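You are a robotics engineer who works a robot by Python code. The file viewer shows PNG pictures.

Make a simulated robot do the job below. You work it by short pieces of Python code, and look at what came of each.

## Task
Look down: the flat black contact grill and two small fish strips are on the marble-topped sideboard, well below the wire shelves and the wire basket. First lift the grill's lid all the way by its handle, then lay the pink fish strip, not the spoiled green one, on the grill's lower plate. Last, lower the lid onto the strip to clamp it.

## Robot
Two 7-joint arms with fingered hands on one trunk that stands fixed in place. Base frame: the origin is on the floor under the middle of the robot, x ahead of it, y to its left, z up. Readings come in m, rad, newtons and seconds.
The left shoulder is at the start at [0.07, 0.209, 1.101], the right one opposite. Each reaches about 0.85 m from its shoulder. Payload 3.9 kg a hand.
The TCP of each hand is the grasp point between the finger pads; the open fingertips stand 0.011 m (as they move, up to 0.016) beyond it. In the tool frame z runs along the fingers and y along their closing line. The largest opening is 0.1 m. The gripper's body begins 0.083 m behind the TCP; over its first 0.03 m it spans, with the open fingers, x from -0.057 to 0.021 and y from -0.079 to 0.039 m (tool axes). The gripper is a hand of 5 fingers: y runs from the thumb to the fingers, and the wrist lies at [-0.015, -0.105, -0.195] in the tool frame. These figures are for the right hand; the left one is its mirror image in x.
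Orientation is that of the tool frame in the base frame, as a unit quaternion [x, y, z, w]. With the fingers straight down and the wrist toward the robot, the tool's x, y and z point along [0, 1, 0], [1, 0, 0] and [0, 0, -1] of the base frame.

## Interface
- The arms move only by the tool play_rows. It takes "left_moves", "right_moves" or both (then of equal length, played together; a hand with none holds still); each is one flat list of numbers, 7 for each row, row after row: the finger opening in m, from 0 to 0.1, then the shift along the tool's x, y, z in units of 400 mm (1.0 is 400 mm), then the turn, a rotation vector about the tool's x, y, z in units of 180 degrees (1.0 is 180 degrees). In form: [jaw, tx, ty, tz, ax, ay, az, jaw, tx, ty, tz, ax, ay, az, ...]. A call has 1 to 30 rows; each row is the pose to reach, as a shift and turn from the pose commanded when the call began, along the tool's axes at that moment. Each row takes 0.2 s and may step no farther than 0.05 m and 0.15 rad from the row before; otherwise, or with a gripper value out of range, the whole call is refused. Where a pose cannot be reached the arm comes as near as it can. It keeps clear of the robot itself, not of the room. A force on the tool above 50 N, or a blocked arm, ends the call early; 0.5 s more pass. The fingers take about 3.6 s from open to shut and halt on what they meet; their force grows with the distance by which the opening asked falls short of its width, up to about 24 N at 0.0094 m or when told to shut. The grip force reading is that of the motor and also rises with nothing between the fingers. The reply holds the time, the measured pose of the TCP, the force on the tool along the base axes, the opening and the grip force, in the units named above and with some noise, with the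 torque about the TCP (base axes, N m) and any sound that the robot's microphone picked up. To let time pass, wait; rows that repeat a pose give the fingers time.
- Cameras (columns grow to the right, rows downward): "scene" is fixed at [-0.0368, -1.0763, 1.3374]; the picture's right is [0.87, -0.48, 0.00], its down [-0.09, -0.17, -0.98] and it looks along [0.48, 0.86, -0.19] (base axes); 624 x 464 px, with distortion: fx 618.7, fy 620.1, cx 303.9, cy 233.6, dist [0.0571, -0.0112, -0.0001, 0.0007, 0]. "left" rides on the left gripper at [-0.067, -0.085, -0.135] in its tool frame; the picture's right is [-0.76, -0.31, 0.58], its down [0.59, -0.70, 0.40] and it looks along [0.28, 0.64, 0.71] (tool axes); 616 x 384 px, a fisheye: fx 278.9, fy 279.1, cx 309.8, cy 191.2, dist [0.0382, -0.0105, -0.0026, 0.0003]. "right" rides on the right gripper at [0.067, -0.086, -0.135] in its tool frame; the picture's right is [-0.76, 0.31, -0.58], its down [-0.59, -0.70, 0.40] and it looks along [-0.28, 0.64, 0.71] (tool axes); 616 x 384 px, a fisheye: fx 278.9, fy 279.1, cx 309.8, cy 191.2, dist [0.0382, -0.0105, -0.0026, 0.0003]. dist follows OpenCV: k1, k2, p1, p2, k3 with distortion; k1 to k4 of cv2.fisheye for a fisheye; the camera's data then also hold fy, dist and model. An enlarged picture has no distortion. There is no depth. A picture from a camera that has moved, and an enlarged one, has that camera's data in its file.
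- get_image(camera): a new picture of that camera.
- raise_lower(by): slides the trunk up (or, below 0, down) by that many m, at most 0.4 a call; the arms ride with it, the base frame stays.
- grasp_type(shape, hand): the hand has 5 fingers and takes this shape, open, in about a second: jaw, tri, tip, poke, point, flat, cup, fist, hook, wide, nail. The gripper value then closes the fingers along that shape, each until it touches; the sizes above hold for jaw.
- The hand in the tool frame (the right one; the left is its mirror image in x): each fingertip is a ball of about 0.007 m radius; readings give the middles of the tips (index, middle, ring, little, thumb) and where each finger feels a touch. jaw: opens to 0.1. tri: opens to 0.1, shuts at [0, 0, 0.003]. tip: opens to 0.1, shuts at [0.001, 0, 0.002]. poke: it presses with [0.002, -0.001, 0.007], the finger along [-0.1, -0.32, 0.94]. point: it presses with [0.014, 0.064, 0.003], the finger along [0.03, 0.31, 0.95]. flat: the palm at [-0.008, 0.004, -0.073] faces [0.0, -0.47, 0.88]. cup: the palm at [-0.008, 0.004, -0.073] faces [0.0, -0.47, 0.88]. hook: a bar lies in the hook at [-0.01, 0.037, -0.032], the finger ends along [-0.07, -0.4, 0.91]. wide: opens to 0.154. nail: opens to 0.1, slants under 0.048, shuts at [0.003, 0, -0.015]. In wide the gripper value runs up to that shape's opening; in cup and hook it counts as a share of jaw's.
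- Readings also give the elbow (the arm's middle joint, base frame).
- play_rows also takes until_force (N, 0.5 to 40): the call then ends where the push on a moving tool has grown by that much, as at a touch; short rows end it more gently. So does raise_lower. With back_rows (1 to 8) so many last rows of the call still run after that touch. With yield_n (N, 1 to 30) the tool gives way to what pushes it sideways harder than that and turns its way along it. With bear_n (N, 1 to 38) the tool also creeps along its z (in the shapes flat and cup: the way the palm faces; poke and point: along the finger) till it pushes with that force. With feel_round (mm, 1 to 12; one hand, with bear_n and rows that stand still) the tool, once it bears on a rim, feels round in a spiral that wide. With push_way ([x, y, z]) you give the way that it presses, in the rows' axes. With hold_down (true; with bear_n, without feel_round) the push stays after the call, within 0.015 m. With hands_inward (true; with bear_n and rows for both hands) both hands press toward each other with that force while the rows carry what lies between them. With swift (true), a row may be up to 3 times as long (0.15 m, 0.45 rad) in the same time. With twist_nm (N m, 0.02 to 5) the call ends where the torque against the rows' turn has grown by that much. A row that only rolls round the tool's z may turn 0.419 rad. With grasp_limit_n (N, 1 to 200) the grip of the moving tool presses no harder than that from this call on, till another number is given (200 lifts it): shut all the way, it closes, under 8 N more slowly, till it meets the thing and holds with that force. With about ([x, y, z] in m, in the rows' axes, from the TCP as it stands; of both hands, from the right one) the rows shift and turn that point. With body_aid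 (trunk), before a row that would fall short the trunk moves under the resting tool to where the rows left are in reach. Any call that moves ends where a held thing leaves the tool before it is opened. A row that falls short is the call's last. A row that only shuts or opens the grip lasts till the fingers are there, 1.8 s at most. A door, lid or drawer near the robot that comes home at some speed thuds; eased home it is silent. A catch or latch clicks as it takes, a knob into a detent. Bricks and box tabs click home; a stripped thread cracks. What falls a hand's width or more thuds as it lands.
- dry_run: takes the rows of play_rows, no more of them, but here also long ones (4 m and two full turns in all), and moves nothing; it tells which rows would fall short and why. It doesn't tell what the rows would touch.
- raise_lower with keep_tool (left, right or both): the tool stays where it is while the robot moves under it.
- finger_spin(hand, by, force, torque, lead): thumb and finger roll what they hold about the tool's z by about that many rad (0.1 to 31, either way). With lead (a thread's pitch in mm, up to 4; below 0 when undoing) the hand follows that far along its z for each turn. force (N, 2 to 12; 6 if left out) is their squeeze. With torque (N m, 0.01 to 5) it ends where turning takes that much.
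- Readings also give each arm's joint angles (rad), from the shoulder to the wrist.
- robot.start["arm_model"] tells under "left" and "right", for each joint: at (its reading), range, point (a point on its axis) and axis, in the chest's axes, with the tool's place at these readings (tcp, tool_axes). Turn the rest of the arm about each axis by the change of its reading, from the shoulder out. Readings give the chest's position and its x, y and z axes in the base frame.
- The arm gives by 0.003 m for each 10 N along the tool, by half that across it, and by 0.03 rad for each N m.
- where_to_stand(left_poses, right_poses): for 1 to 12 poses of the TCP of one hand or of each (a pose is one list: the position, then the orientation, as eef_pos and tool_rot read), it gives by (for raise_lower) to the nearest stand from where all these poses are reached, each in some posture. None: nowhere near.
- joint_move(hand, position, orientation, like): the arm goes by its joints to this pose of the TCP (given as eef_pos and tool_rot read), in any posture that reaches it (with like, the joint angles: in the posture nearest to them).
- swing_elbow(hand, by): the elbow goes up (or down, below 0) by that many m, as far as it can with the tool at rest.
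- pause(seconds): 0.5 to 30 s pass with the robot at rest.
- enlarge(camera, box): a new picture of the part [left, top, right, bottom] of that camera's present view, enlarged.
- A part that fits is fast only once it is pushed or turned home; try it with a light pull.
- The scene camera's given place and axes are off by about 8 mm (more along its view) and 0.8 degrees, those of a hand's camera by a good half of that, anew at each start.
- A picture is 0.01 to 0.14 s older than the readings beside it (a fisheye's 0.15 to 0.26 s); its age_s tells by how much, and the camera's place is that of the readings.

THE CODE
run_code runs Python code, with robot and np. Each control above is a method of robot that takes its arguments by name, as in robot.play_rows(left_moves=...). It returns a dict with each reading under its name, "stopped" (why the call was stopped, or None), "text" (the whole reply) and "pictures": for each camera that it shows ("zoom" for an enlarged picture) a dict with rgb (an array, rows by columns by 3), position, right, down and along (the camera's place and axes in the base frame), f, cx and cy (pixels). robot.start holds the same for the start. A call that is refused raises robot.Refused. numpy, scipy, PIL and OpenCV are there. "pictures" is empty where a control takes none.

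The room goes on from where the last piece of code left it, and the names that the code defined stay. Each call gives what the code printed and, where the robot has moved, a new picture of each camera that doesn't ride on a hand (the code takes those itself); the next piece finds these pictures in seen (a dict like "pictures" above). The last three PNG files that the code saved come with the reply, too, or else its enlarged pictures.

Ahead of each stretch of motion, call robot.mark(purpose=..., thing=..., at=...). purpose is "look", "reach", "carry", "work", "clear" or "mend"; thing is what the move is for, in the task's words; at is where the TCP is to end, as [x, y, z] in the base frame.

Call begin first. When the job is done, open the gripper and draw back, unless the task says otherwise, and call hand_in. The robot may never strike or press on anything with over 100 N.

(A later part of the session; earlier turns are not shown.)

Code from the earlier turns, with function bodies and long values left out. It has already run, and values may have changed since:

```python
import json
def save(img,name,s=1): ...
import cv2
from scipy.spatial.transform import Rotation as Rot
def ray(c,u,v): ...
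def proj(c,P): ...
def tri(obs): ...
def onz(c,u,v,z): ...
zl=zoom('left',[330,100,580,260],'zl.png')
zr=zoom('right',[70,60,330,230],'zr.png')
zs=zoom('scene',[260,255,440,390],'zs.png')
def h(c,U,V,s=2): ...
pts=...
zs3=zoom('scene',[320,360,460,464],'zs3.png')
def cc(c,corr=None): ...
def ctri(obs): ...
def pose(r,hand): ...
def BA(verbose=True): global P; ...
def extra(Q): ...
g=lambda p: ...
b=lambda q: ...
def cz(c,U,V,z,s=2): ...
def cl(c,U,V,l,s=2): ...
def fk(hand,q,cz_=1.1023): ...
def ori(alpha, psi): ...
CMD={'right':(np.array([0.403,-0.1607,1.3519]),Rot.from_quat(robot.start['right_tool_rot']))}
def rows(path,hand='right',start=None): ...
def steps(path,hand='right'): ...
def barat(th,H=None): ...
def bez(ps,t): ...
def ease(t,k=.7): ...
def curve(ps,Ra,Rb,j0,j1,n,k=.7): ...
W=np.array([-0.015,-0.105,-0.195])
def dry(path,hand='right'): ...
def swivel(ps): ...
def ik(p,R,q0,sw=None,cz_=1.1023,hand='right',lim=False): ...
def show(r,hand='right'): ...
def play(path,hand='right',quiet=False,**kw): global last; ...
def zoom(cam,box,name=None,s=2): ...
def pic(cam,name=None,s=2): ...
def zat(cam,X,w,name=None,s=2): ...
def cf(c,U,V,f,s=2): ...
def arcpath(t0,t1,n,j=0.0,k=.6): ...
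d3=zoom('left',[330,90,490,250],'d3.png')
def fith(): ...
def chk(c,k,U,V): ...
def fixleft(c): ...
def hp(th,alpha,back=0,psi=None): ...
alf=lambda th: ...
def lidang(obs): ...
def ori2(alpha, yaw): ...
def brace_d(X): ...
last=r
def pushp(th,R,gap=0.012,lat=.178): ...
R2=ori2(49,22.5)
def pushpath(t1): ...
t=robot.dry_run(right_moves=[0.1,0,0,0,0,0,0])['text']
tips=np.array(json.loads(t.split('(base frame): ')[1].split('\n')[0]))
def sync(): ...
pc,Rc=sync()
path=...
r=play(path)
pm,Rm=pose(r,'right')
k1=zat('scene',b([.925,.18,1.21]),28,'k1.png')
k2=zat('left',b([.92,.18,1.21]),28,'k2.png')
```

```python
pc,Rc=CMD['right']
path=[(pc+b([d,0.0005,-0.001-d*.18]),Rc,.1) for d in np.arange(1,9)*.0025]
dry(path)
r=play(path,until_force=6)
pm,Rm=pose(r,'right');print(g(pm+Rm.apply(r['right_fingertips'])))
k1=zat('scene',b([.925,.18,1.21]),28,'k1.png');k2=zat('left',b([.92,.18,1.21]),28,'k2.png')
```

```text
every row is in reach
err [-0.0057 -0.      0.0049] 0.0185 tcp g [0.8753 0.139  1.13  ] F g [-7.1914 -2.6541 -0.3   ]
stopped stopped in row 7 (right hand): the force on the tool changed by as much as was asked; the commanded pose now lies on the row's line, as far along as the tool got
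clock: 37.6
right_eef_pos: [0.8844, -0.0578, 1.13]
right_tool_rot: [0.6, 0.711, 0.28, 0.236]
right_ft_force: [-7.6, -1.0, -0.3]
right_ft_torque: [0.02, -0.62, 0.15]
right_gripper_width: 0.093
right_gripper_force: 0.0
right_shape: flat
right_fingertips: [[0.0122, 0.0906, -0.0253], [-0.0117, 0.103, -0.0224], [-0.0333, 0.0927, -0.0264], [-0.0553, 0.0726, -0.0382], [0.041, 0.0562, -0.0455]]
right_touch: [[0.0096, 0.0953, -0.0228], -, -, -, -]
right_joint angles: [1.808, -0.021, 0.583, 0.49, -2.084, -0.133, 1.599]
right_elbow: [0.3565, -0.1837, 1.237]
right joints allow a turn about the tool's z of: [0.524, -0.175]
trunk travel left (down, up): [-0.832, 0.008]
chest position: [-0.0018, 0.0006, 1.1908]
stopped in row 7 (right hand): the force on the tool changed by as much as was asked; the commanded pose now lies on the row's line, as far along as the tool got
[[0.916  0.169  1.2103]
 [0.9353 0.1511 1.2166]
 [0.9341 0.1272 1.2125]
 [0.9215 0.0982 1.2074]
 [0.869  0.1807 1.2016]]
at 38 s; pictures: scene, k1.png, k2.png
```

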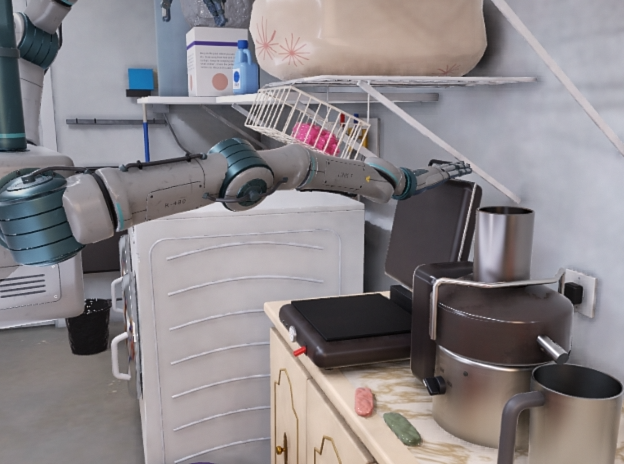

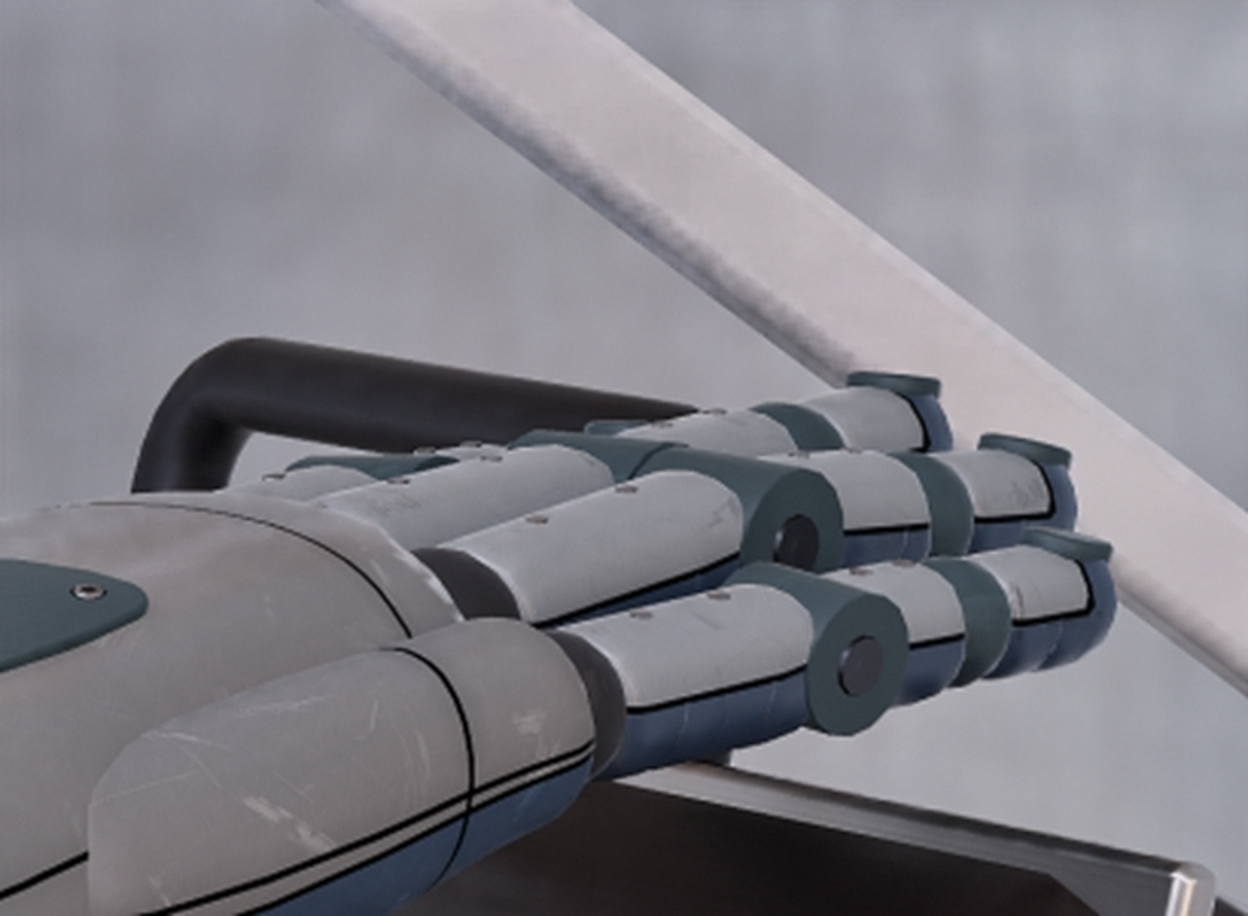

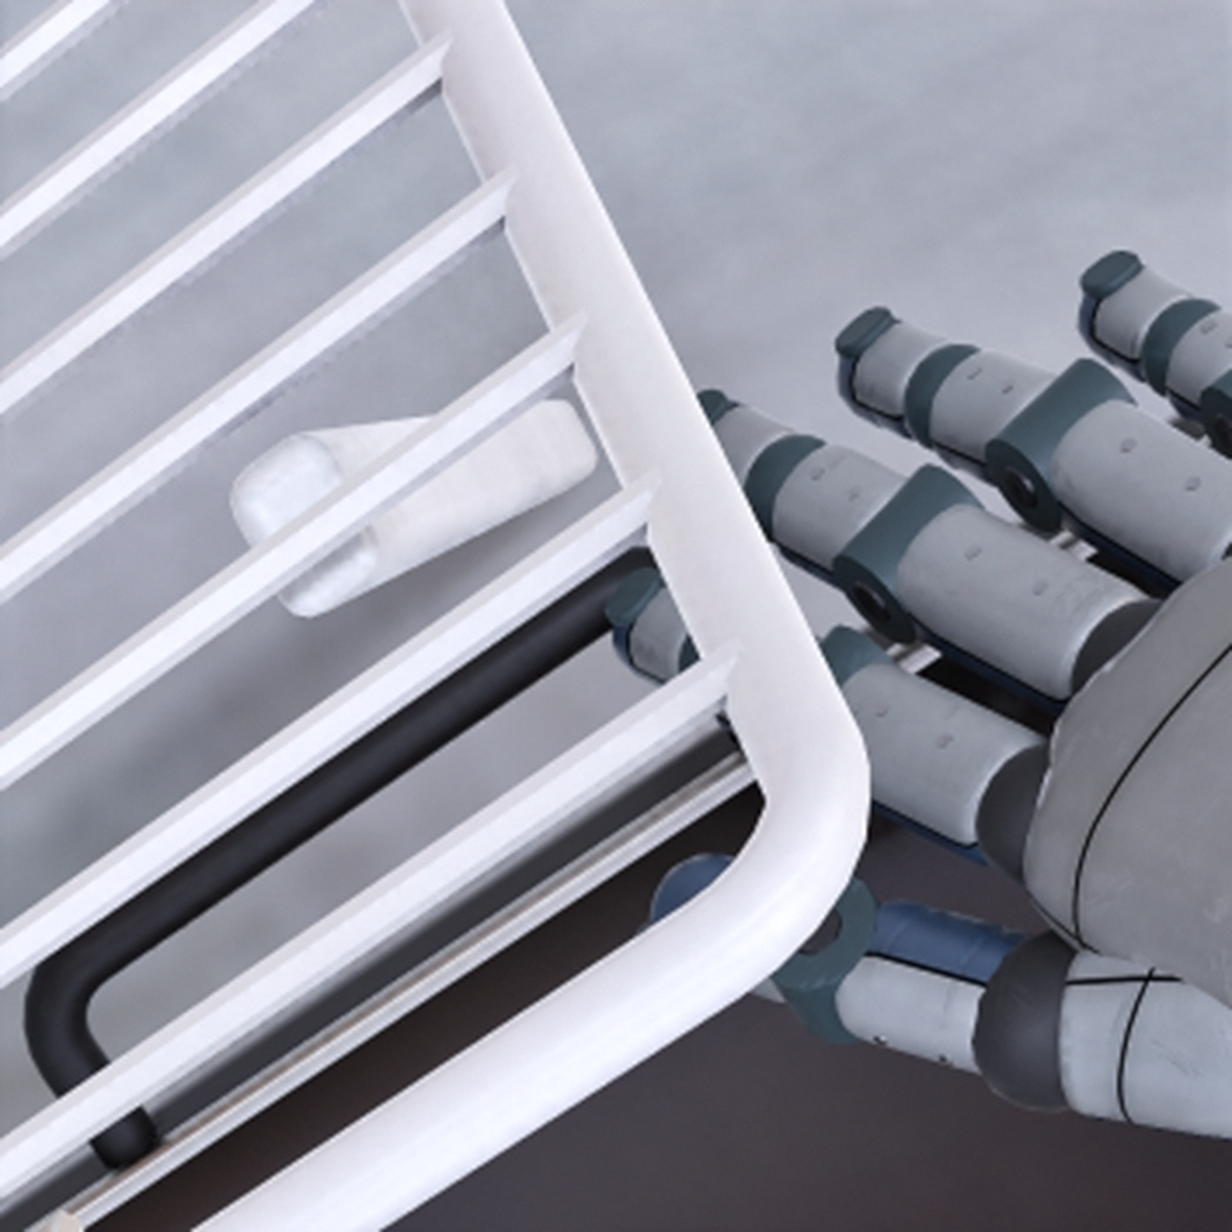

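```python
print(lidang({'rimFR':[h(k1,1196,866)]}))
k3=zoom('scene',[260,255,440,390]);print('base shift',np.abs(k3['rgb'][150:420,50:300].astype(float)-zs['rgb'][150:420,50:300]).mean(),cv2.phaseCorrelate(k3['rgb'][235:400,60:200].mean(2),zs['rgb'][235:400,60:200].mean(2)))
print('pulp box',g(ctri([h(zl,470,337),h(zr,1043,737),h(zs,1085,135)])[0]),g(ctri([h(zl,600,260),h(zr,1125,812),h(zs,1190,155)])[0]),g(cz(zl,510,514,.80)),g(cz(zl,620,465,.80)))
print('green near end',g(ctri([h(zl,815,533),h(zr,953,1073),h(zs3,600,470)])[0]))
s1=zat('left',b([.62,-.075,.81]),25,'s1.png');s2=zat('scene',b([.62,-.075,.81]),45,'s2.png')
```

```text
(np.float64(100.50920839286304), array([ 0. , -0.1]))
base shift 17.686597530864198 ((-0.2612827478556028, 0.7102943331519924), 0.8822947805805073)
pulp box [0.7652 0.0051 1.0172] [ 0.7585 -0.0685  1.0314] [0.7661 0.0039 0.8   ] [ 0.7648 -0.076   0.8   ]
green near end [ 0.6433 -0.1331  0.8108]
at 38 s; pictures: s1.png, s2.png
```

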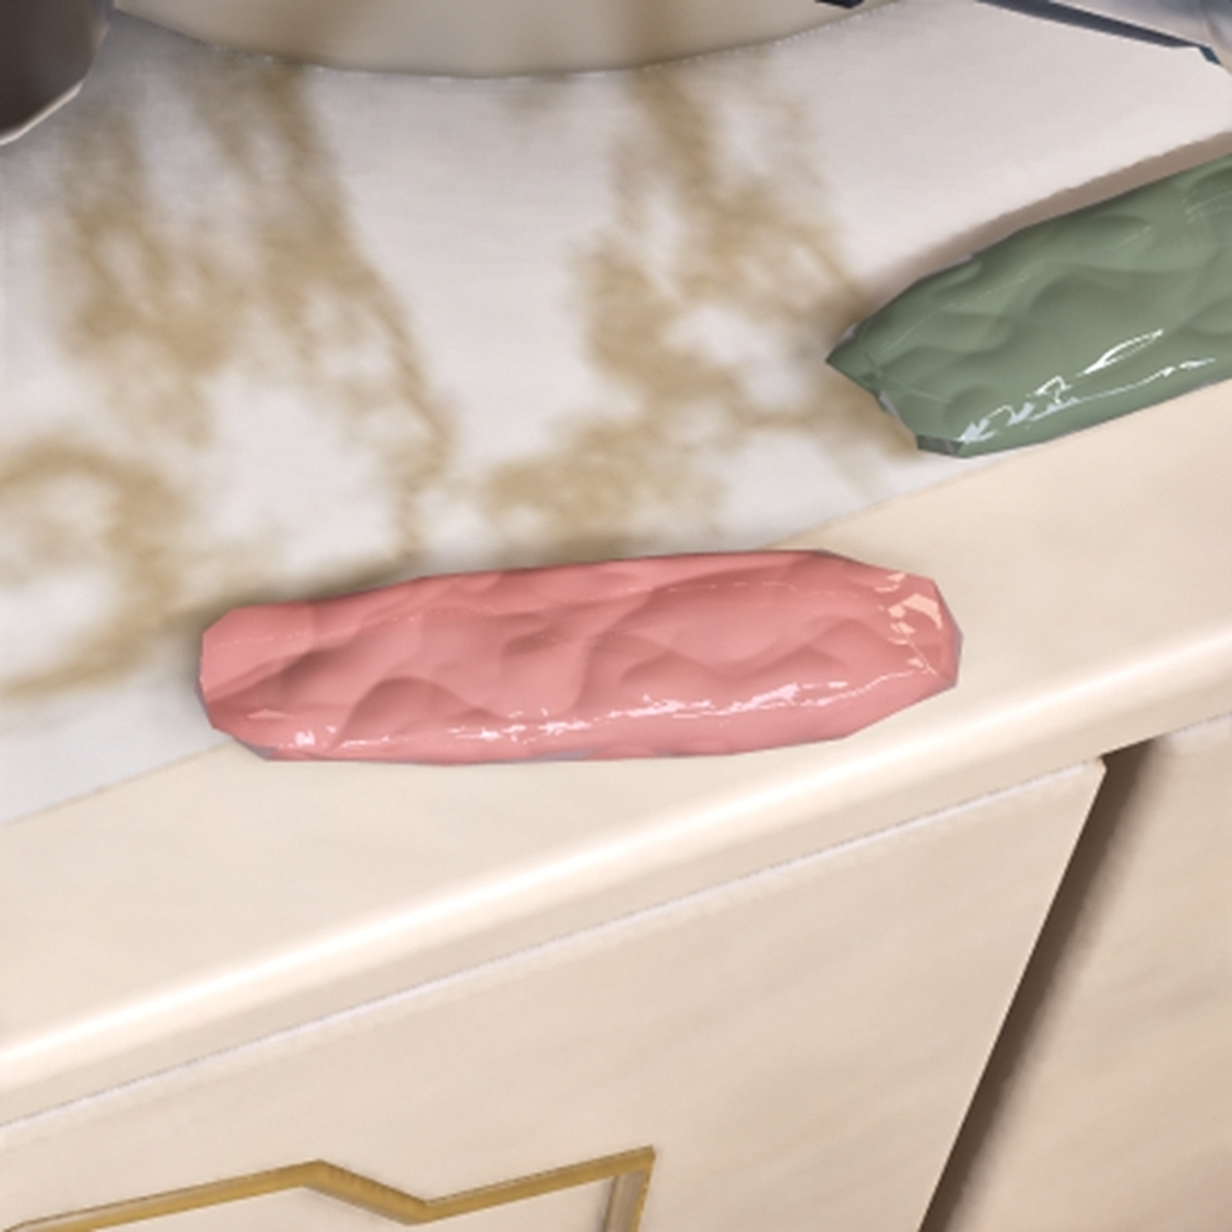

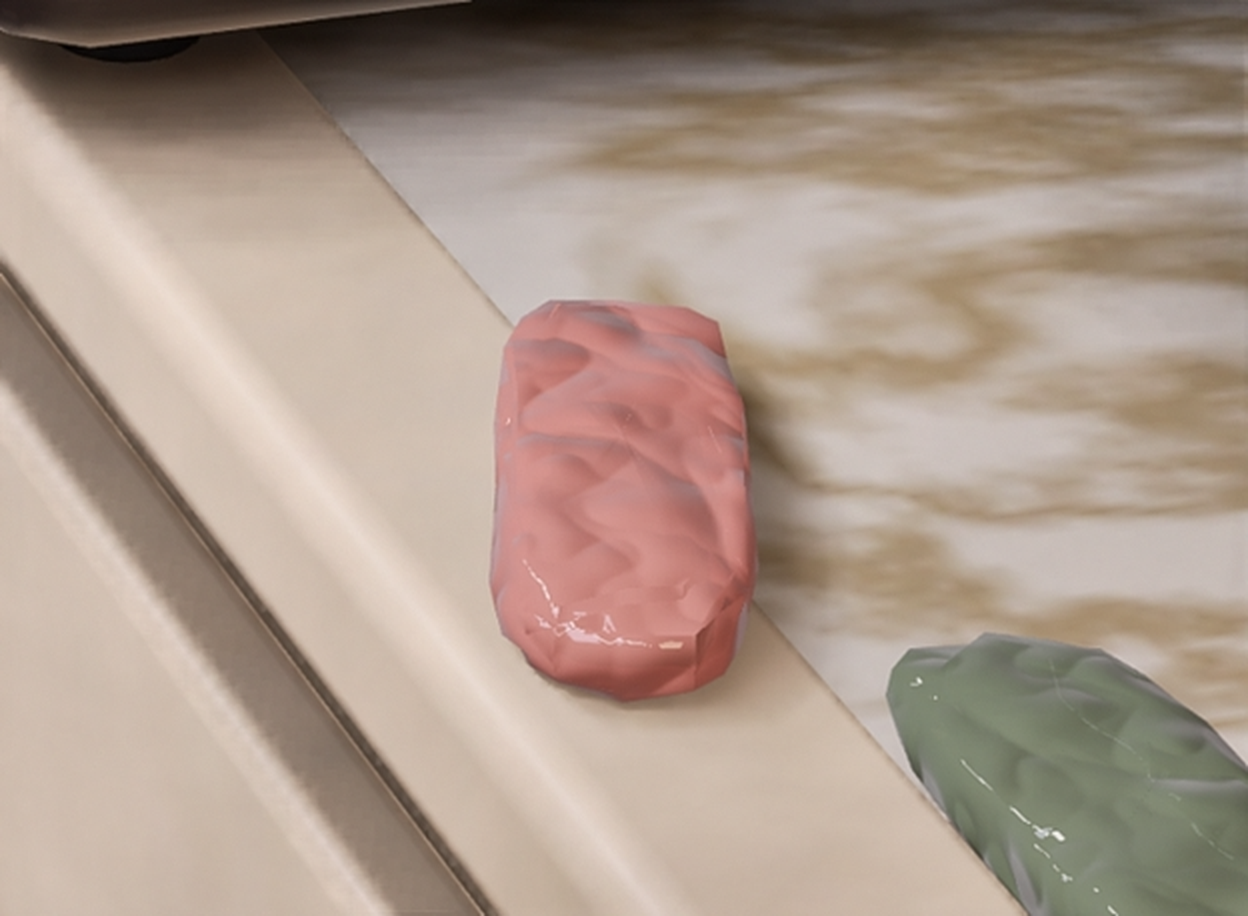

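```python
def line2(c1,a1_,b1_,c2,ps):
    o1,da=ray(cc(c1),*h(c1,*a1_)[1:]);o1,db=ray(cc(c1),*h(c1,*b1_)[1:]);n=np.cross(da,db);out=[]
    for U,V in ps:
        o,d=ray(cc(c2),*h(c2,U,V)[1:]);out.append(g(o+d*((o1-o)@n)/(d@n)))
    return np.array(out)
print(line2(s2,(260,35),(1010,912),s1,[(0,827),(900,495),(1230,385)]))
ol=np.array([g(cz(s1,U,V,.807)) for U,V in [(200,675),(962,635),(430,576),(450,766),(580,560),(595,760),(780,549),(790,747)]]);print(ol)
print([g(cz(s2,U,V,.807)) for U,V in [(495,480),(752,480)]])
ctr=np.array([.6185,-.0745]);YAW=-23
Rs=ori2(90,YAW);ps_=b([ctr[0],ctr[1],.90])
pc,Rc=sync()
d=np.array([np.cos(np.radians(28)),np.sin(np.radians(28)),0])
path=[(pc-b(d*s),Rc,.1) for s in (.008,.025,.05)]
path+=curve([path[-1][0],b([.68,.06,1.13]),b([.60,-.06,1.06]),ps_],Rc,Rs,.1,.1,14,k=.25)
for p,R,j in path: print(g(p),g(p+R.apply([-.0333,.1,-.0264])),g(p+R.apply(W)))
print(steps(path))
Rpl=ori2(90,10);ppl=b([.70,.20,.882])
dry(path+[(b([*ctr,.812]),Rs,.05),(b([*ctr,.92]),Rs,.0),(ppl+[0,0,.05],Rpl,0),(ppl,Rpl,0)])
```

```text
[[ 0.6264  0.0107  0.802 ]
 [ 0.628  -0.1276  0.7987]
 [ 0.6248 -0.1703  0.8024]]
[[ 0.6384 -0.028   0.807 ]
 [ 0.5987 -0.1187  0.807 ]
 [ 0.6406 -0.065   0.807 ]
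 [ 0.6069 -0.0501  0.807 ]
 [ 0.6337 -0.0839  0.807 ]
 [ 0.5994 -0.0675  0.807 ]
 [ 0.6232 -0.1072  0.807 ]
 [ 0.5904 -0.0903  0.807 ]]
[array([ 0.6034, -0.0677,  0.807 ]), array([ 0.6362, -0.0779,  0.807 ])]
sync [-0.0004 -0.0001 -0.0038] [ 0.0178 -0.0032  0.0049]
[0.8678 0.1351 1.1262] [0.9329 0.1255 1.2127] [0.6804 0.0426 1.2011]
[0.8528 0.1271 1.1262] [0.9179 0.1175 1.2127] [0.6654 0.0347 1.2011]
[0.8307 0.1154 1.1262] [0.8959 0.1058 1.2127] [0.6433 0.0229 1.2011]
[0.8056 0.1053 1.1262] [0.8739 0.0928 1.2097] [0.6177 0.0209 1.209 ]
[0.7792 0.0928 1.1243] [0.8507 0.0769 1.2046] [0.5917 0.0173 1.2162]
[0.7526 0.0779 1.1203] [0.8273 0.0583 1.1967] [0.5665 0.0122 1.2218]
[0.7267 0.0612 1.1135] [0.8043 0.0373 1.1857] [0.5431 0.0056 1.2252]
[0.7024 0.043  1.1038] [0.7825 0.0145 1.1714] [ 0.5226 -0.0021  1.2259]
[0.6803 0.0241 1.0908] [ 0.7625 -0.0093  1.1536] [ 0.5058 -0.0106  1.2235]
[0.6612 0.0051 1.0745] [ 0.7448 -0.0332  1.1323] [ 0.4931 -0.0193  1.2175]
[ 0.6452 -0.013   1.0551] [ 0.7297 -0.0565  1.1078] [ 0.4849 -0.0276  1.208 ]
[ 0.6328 -0.0297  1.0329] [ 0.7175 -0.0781  1.0805] [ 0.4813 -0.035   1.195 ]
[ 0.6239 -0.0441  1.0081] [ 0.7083 -0.0975  1.0509] [ 0.4819 -0.0411  1.1788]
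[ 0.6184 -0.0559  0.9817] [ 0.702  -0.114   1.0198] [ 0.4865 -0.0454  1.1598]
[ 0.6161 -0.0649  0.9542] [ 0.6984 -0.1273  0.9879] [ 0.4943 -0.0478  1.1389]
[ 0.6163 -0.071   0.9266] [ 0.697  -0.1373  0.9564] [ 0.5044 -0.0483  1.117 ]
[ 0.6185 -0.0745  0.9   ] [ 0.6975 -0.1442  0.9264] [ 0.516  -0.0473  1.095 ]
[0.0319 0.0851]
every row is in reach
at 38 s; pictures: scene
```

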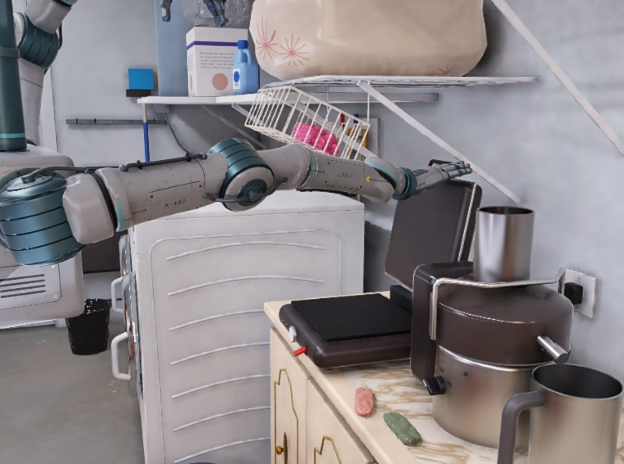

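```python
pushpose=pose(last,'right')
pmid=b([.615,-.03,1.01]);Rmid=ori2(80,-12)
path=[(pc-b(d*s)+[0,0,.003],Rc,.1) for s in (.008,.028,.058)]
path+=curve([path[-1][0],b([.72,.065,1.13]),b([.63,.0,1.09]),pmid],Rc,Rmid,.1,.1,9,k=.25)
for p,R,j in path[-5:]: print(g(p),g(p+R.apply([-.0333,.1,-.0264])),g(p+R.apply([-.06,.075,-.04])))
print(steps(path));dry(path)
robot.mark(purpose='reach',thing='pink fish strip',at=[float(v) for v in b([*ctr,.8125])])
r=play(path,quiet=True);print(r['stopped'])
r=robot.grasp_type(shape='tri',hand='right');last=r
ps_=b([ctr[0],ctr[1],.865])
path=curve([pmid,b([.612,-.055,.96]),ps_+[0,0,.05],ps_],Rmid,Rs,.08,.055,7,k=.6);print(steps(path));dry(path)
r=play(path)
m1=pic('right','m1.png');m2=zat('scene',b([.62,-.075,.85]),65,'m2.png');m3=zat('right',b([.62,-.075,.81]),80,'m3.png')
```

```text
[0.6726 0.025  1.092 ] [ 0.755  -0.0068  1.1552] [ 0.7281 -0.035   1.1564]
[0.6496 0.0071 1.0736] [ 0.7337 -0.0303  1.1314] [ 0.7049 -0.0565  1.1346]
[ 0.6323 -0.0085  1.0529] [ 0.7173 -0.0513  1.1052] [ 0.6871 -0.0754  1.1106]
[ 0.621  -0.0209  1.031 ] [ 0.7062 -0.0687  1.0786] [ 0.675  -0.0909  1.0859]
[ 0.615 -0.03   1.01 ] [ 0.6999 -0.0821  1.0534] [ 0.668  -0.1026  1.0624]
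[0.0383 0.1011]
every row is in reach
err [ 0.0018 -0.0003 -0.0013] 0.0028 tcp g [ 0.6168 -0.0303  1.0087] F g [ 0.2171 -0.0534  0.7   ]
None
[0.0278 0.0479]
every row is in reach
err [ 0.0011 -0.0003 -0.0008] 0.0046 tcp g [ 0.6196 -0.0748  0.8642] F g [ 0.8061 -0.8428  0.4   ]
stopped None
clock: 43.3
right_eef_pos: [0.5878, -0.2098, 0.8642]
right_tool_rot: [0.891, 0.454, 0.0, 0.001]
right_ft_force: [0.6, -1.0, 0.4]
right_ft_torque: [-0.01, -0.02, -0.02]
right_gripper_width: 0.0585
right_gripper_force: 2.0
right_shape: tri
right_fingertips: [[0.009, 0.0367, 0.0038], [-0.0089, 0.0342, 0.0042], [-0.0245, -0.0167, -0.0408], [-0.0333, -0.0157, -0.0498], [0.0001, -0.0375, 0.0031]]
right_joint angles: [2.077, 0.45, 0.506, 1.761, -1.702, -1.049, 2.375]
right_elbow: [0.314, -0.3173, 1.2973]
right joints allow a turn about the tool's z of: [1.571, -3.142]
trunk travel left (down, up): [-0.832, 0.008]
chest position: [-0.0002, 0.0006, 1.192]
at 43 s; pictures: scene, m1.png, m2.png, m3.png
```

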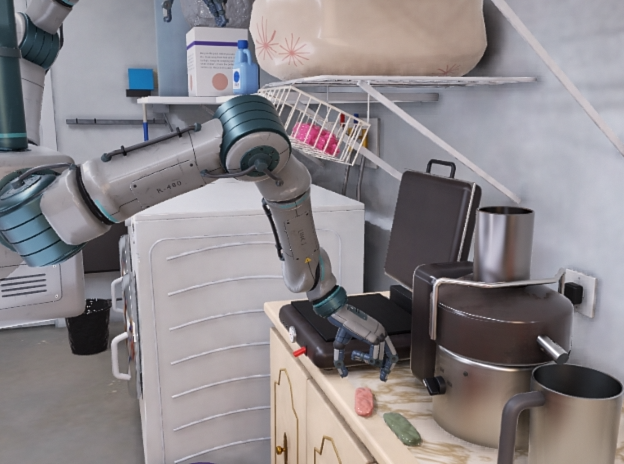

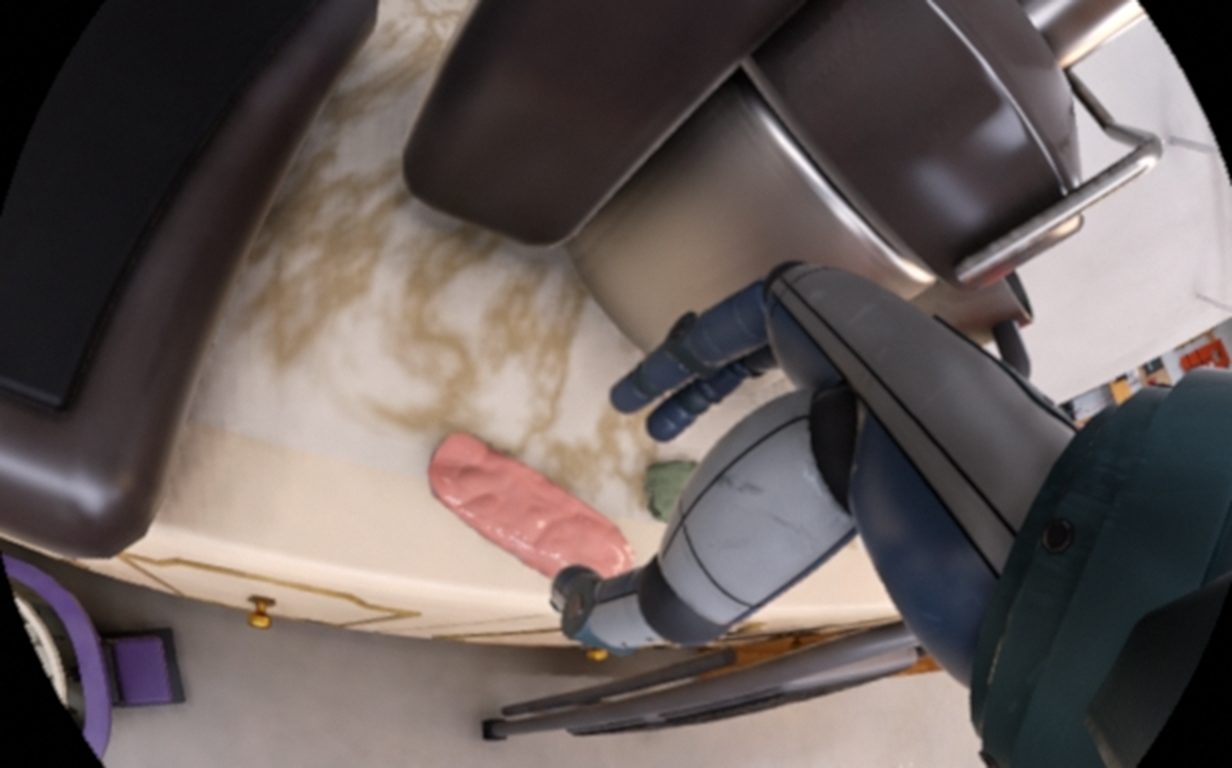

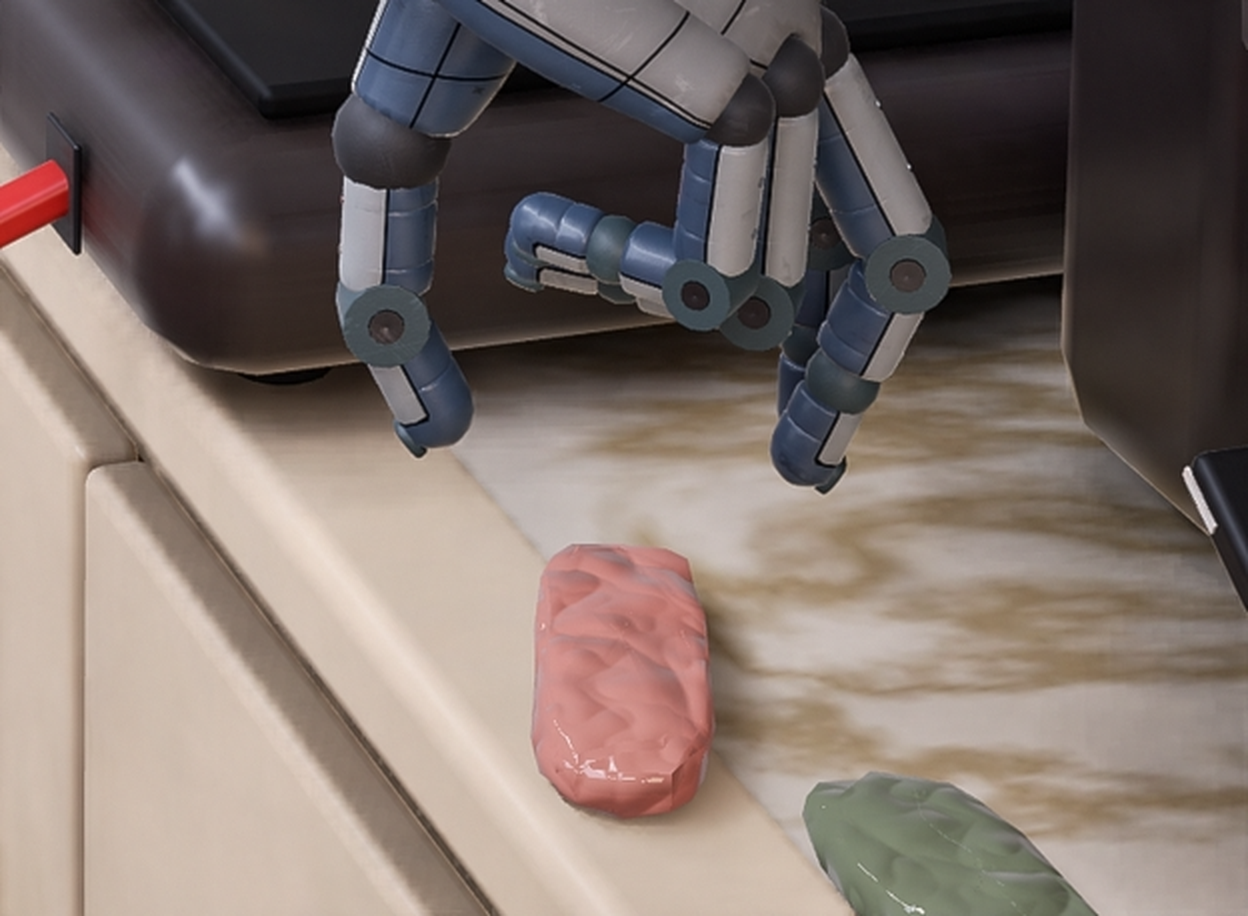

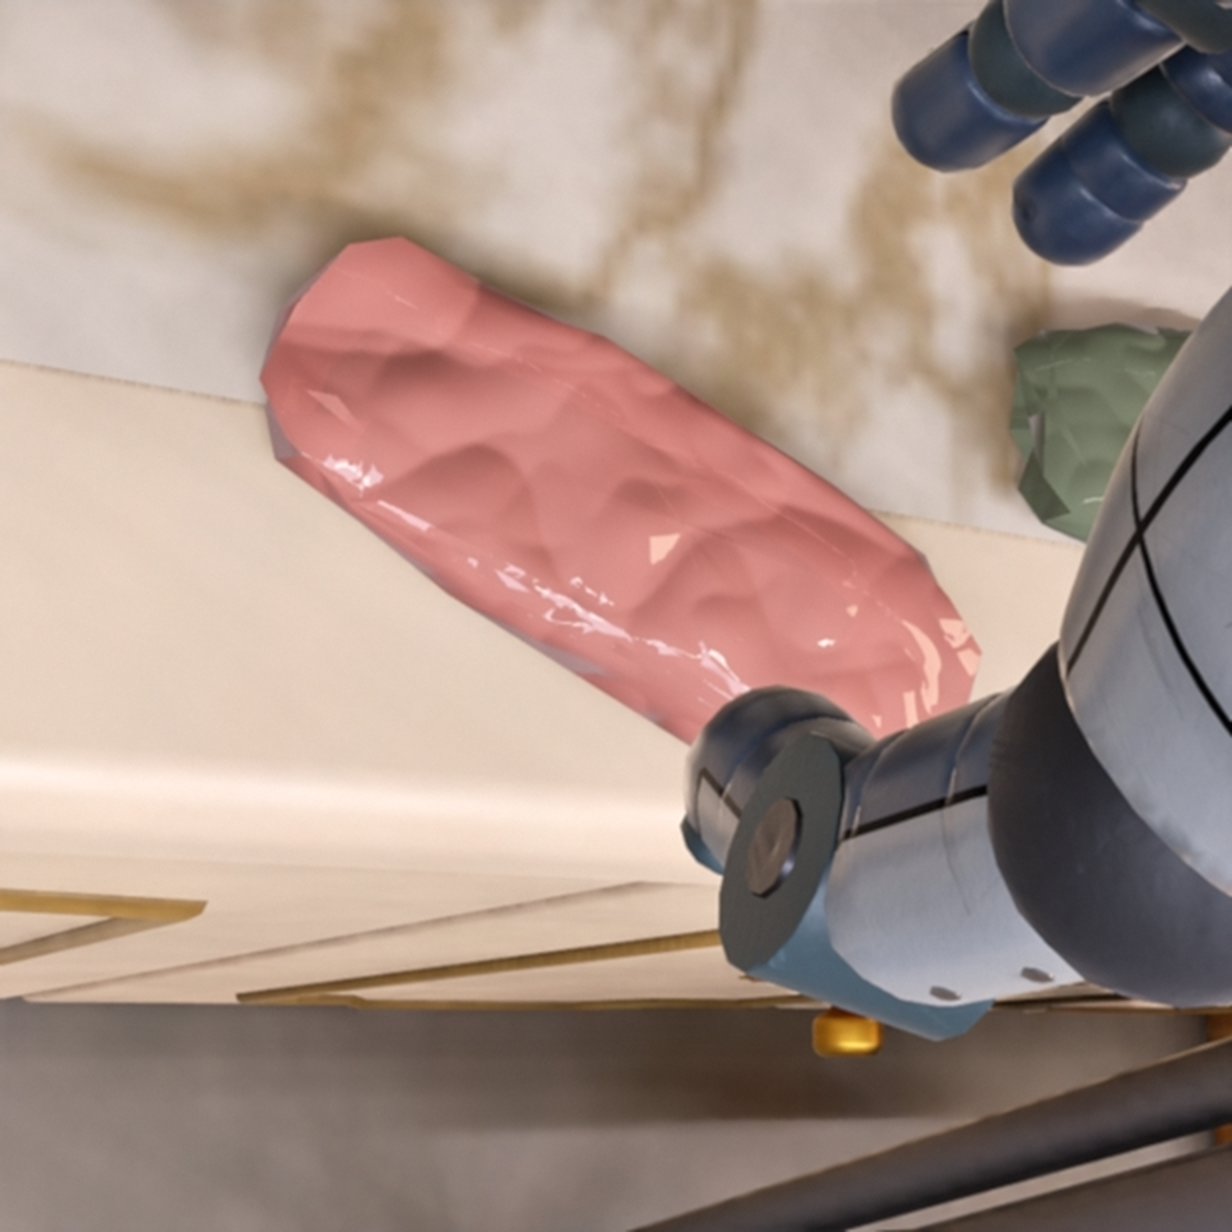

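```python
print(line2(s2,(260,35),(1010,912),m3,[(0,358),(260,403),(880,512),(1080,542)]))
pm,Rm=pose(last,'right')
for U,V in [(290,310),(980,660),(602,337),(450,592),(760,440),(600,685),(922,555)]:
    X=cz(m3,U,V,.807);print(g(X),Rm.inv().apply(X-pm))
for U,V in [(535,660),(711,660)]:
    X=cz(m2,U,V,.807);print(g(X),Rm.inv().apply(X-pm))
print((proj(cc(m2),pm+Rm.apply(last['right_fingertips']))+.5)*2-.5)
print('top vertex',g(ctri([h(m3,403,237),h(s2,718,322),h(s1,232,608)])[0]),g(ctri([h(m3,922,555),h(s1,820,549)])[0]))
print(g(ctri(pts['lowFR']+[h(m1,62,404),h(d3,972,810)])[0]))
```

```text
[[ 0.6359 -0.0024  0.7896]
 [ 0.6357 -0.0311  0.7897]
 [ 0.6343 -0.1186  0.7907]
 [ 0.6352 -0.1563  0.7893]]
[ 0.6411 -0.0282  0.807 ] [0.0514 0.0013 0.0572]
[ 0.6117 -0.1232  0.807 ] [-0.0475  0.0117  0.0573]
[ 0.6453 -0.0664  0.807 ] [0.0179 0.0202 0.0572]
[ 0.6124 -0.0501  0.807 ] [ 0.0198 -0.0165  0.0572]
[ 0.6359 -0.0892  0.807 ] [-0.0068  0.0205  0.0572]
[ 0.6041 -0.069   0.807 ] [-0.0008 -0.0167  0.0572]
[ 0.6243 -0.1142  0.807 ] [-0.0343  0.0198  0.0573]
[ 0.6046 -0.0649  0.807 ] [ 0.0032 -0.0178  0.0572]
[ 0.6374 -0.0751  0.807 ] [0.0068 0.0164 0.0572]
[[821.7406 404.1182]
 [810.2936 444.5908]
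 [543.7718 244.205 ]
 [548.5635 217.3382]
 [436.302  403.7434]]
top vertex [ 0.6488 -0.038   0.8101] [ 0.6215 -0.1111  0.8103]
[0.6021 0.0854 0.87  ]
at 43 s; pictures: none, as the robot has not moved
```

```python
ctr=np.array([.6195,-.0738])
r=play([(b([*ctr,z]),Rs,.05) for z in (.852,.836,.824)],quiet=True)
r=play([(b([*ctr,z]),Rs,.05) for z in np.arange(.821,.8025,-.003)],until_force=2.5)
n1=zat('scene',b([.62,-.075,.82]),50,'n1.png')
```

```text
err [-0.     -0.0007  0.0002] 0.0041 tcp g [ 0.6195 -0.0745  0.8242] F g [1.1483 0.3626 0.8   ]
err [0.0008 0.0006 0.0084] 0.005 tcp g [ 0.6203 -0.0732  0.8114] F g [0.2705 0.1638 0.8   ]
stopped stopped in row 6 (right hand): the force on the tool changed by as much as was asked; the commanded pose now lies on the row's line, as far along as the tool got
clock: 46.1
right_eef_pos: [0.5888, -0.2084, 0.8114]
right_tool_rot: [0.891, 0.454, 0.001, -0.001]
right_ft_force: [0.3, 0.1, 0.8]
right_ft_torque: [-0.01, 0.02, 0.01]
right_gripper_width: 0.0512
right_gripper_force: 0.0
right_shape: tri
right_fingertips: [[0.0092, 0.0311, 0.0035], [-0.0081, 0.0327, 0.003], [-0.0245, -0.0167, -0.0408], [-0.0333, -0.0157, -0.0498], [0.0002, -0.033, 0.0025]]
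right_joint angles: [1.937, 0.405, 0.497, 1.672, -1.801, -1.005, 2.45]
right_elbow: [0.3308, -0.3067, 1.2631]
right joints allow a turn about the tool's z of: [1.396, -2.793]
trunk travel left (down, up): [-0.832, 0.008]
chest position: [0.0005, 0.0, 1.1905]
stopped in row 6 (right hand): the force on the tool changed by as much as was asked; the commanded pose now lies on the row's line, as far along as the tool got
at 46 s; pictures: scene, n1.png
```

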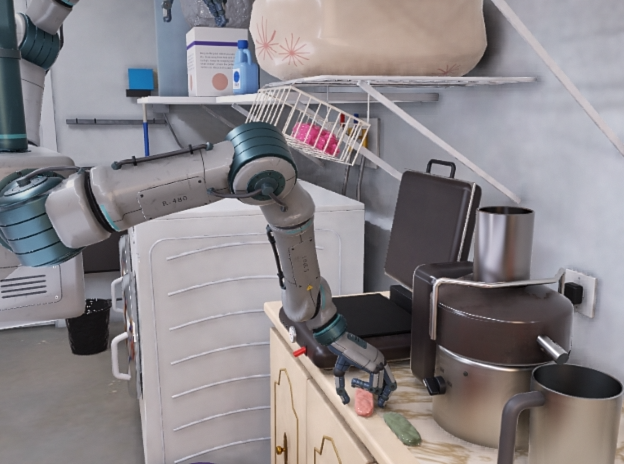

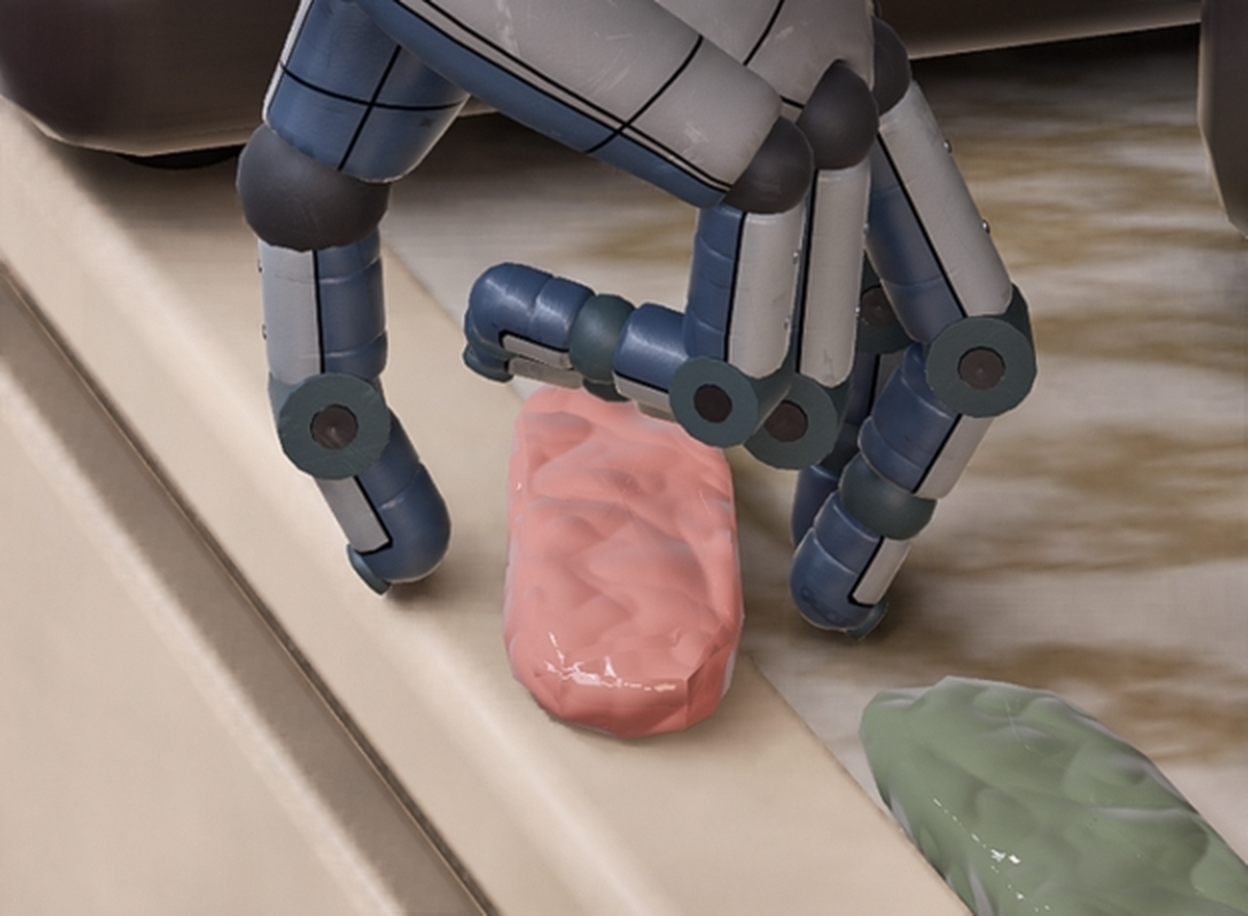

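```python
pc,Rc=sync()
pgr=b([.6200,-.0735,.8108])
r=play([(pgr,Rs,0.0)]*3,grasp_limit_n=8)
if 0.02<r['right_gripper_width']<0.04:
    robot.mark(purpose='carry',thing="pink fish strip to the grill's lower plate",at=[float(v) for v in b([.705,.205,.8815])])
    r=play([(pgr+[0,0,z],Rs,0.0) for z in (.006,.016,.03,.048)])
n1=zat('scene',b([.62,-.075,.845]),55,'n1.png');n2=zat('right',b([.62,-.075,.855]),90,'n2.png')
```

```text
sync [-0.0006 -0.0006 -0.0005] [-0.0007 -0.0025 -0.0041]
err [ 0.0002 -0.0005  0.0017] 0.0058 tcp g [ 0.6202 -0.074   0.8125] F g [-0.3735 -1.52    3.8   ]
stopped None
clock: 49.6
right_eef_pos: [0.5885, -0.2092, 0.8125]
right_tool_rot: [0.891, 0.454, 0.0, 0.002]
right_ft_force: [-0.7, -1.4, 3.8]
right_mean force: [0.19, -0.48, 3.28]
right_ft_torque: [-0.08, 0.07, 0.02]
right_gripper_width: 0.0143
right_gripper_force: 7.8
right_shape: tri
right_fingertips: [[0.0077, 0.0063, 0.0019], [-0.0086, 0.0034, 0.0049], [-0.0231, -0.0184, -0.0511], [-0.0321, -0.0161, -0.0595], [0.0003, -0.033, 0.0028]]
right_touch: [[0.0085, 0.0003, 0.0025], [-0.0105, 0.0006, 0.008], -, -, [-0.0004, -0.0264, 0.0036]]
right_joint angles: [1.939, 0.405, 0.497, 1.672, -1.799, -1.007, 2.449]
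right_elbow: [0.3308, -0.3067, 1.2631]
right joints allow a turn about the tool's z of: [1.396, -2.793]
trunk travel left (down, up): [-0.832, 0.008]
chest position: [0.0001, -0.0002, 1.19]
at 50 s; pictures: scene, n1.png, n2.png
```

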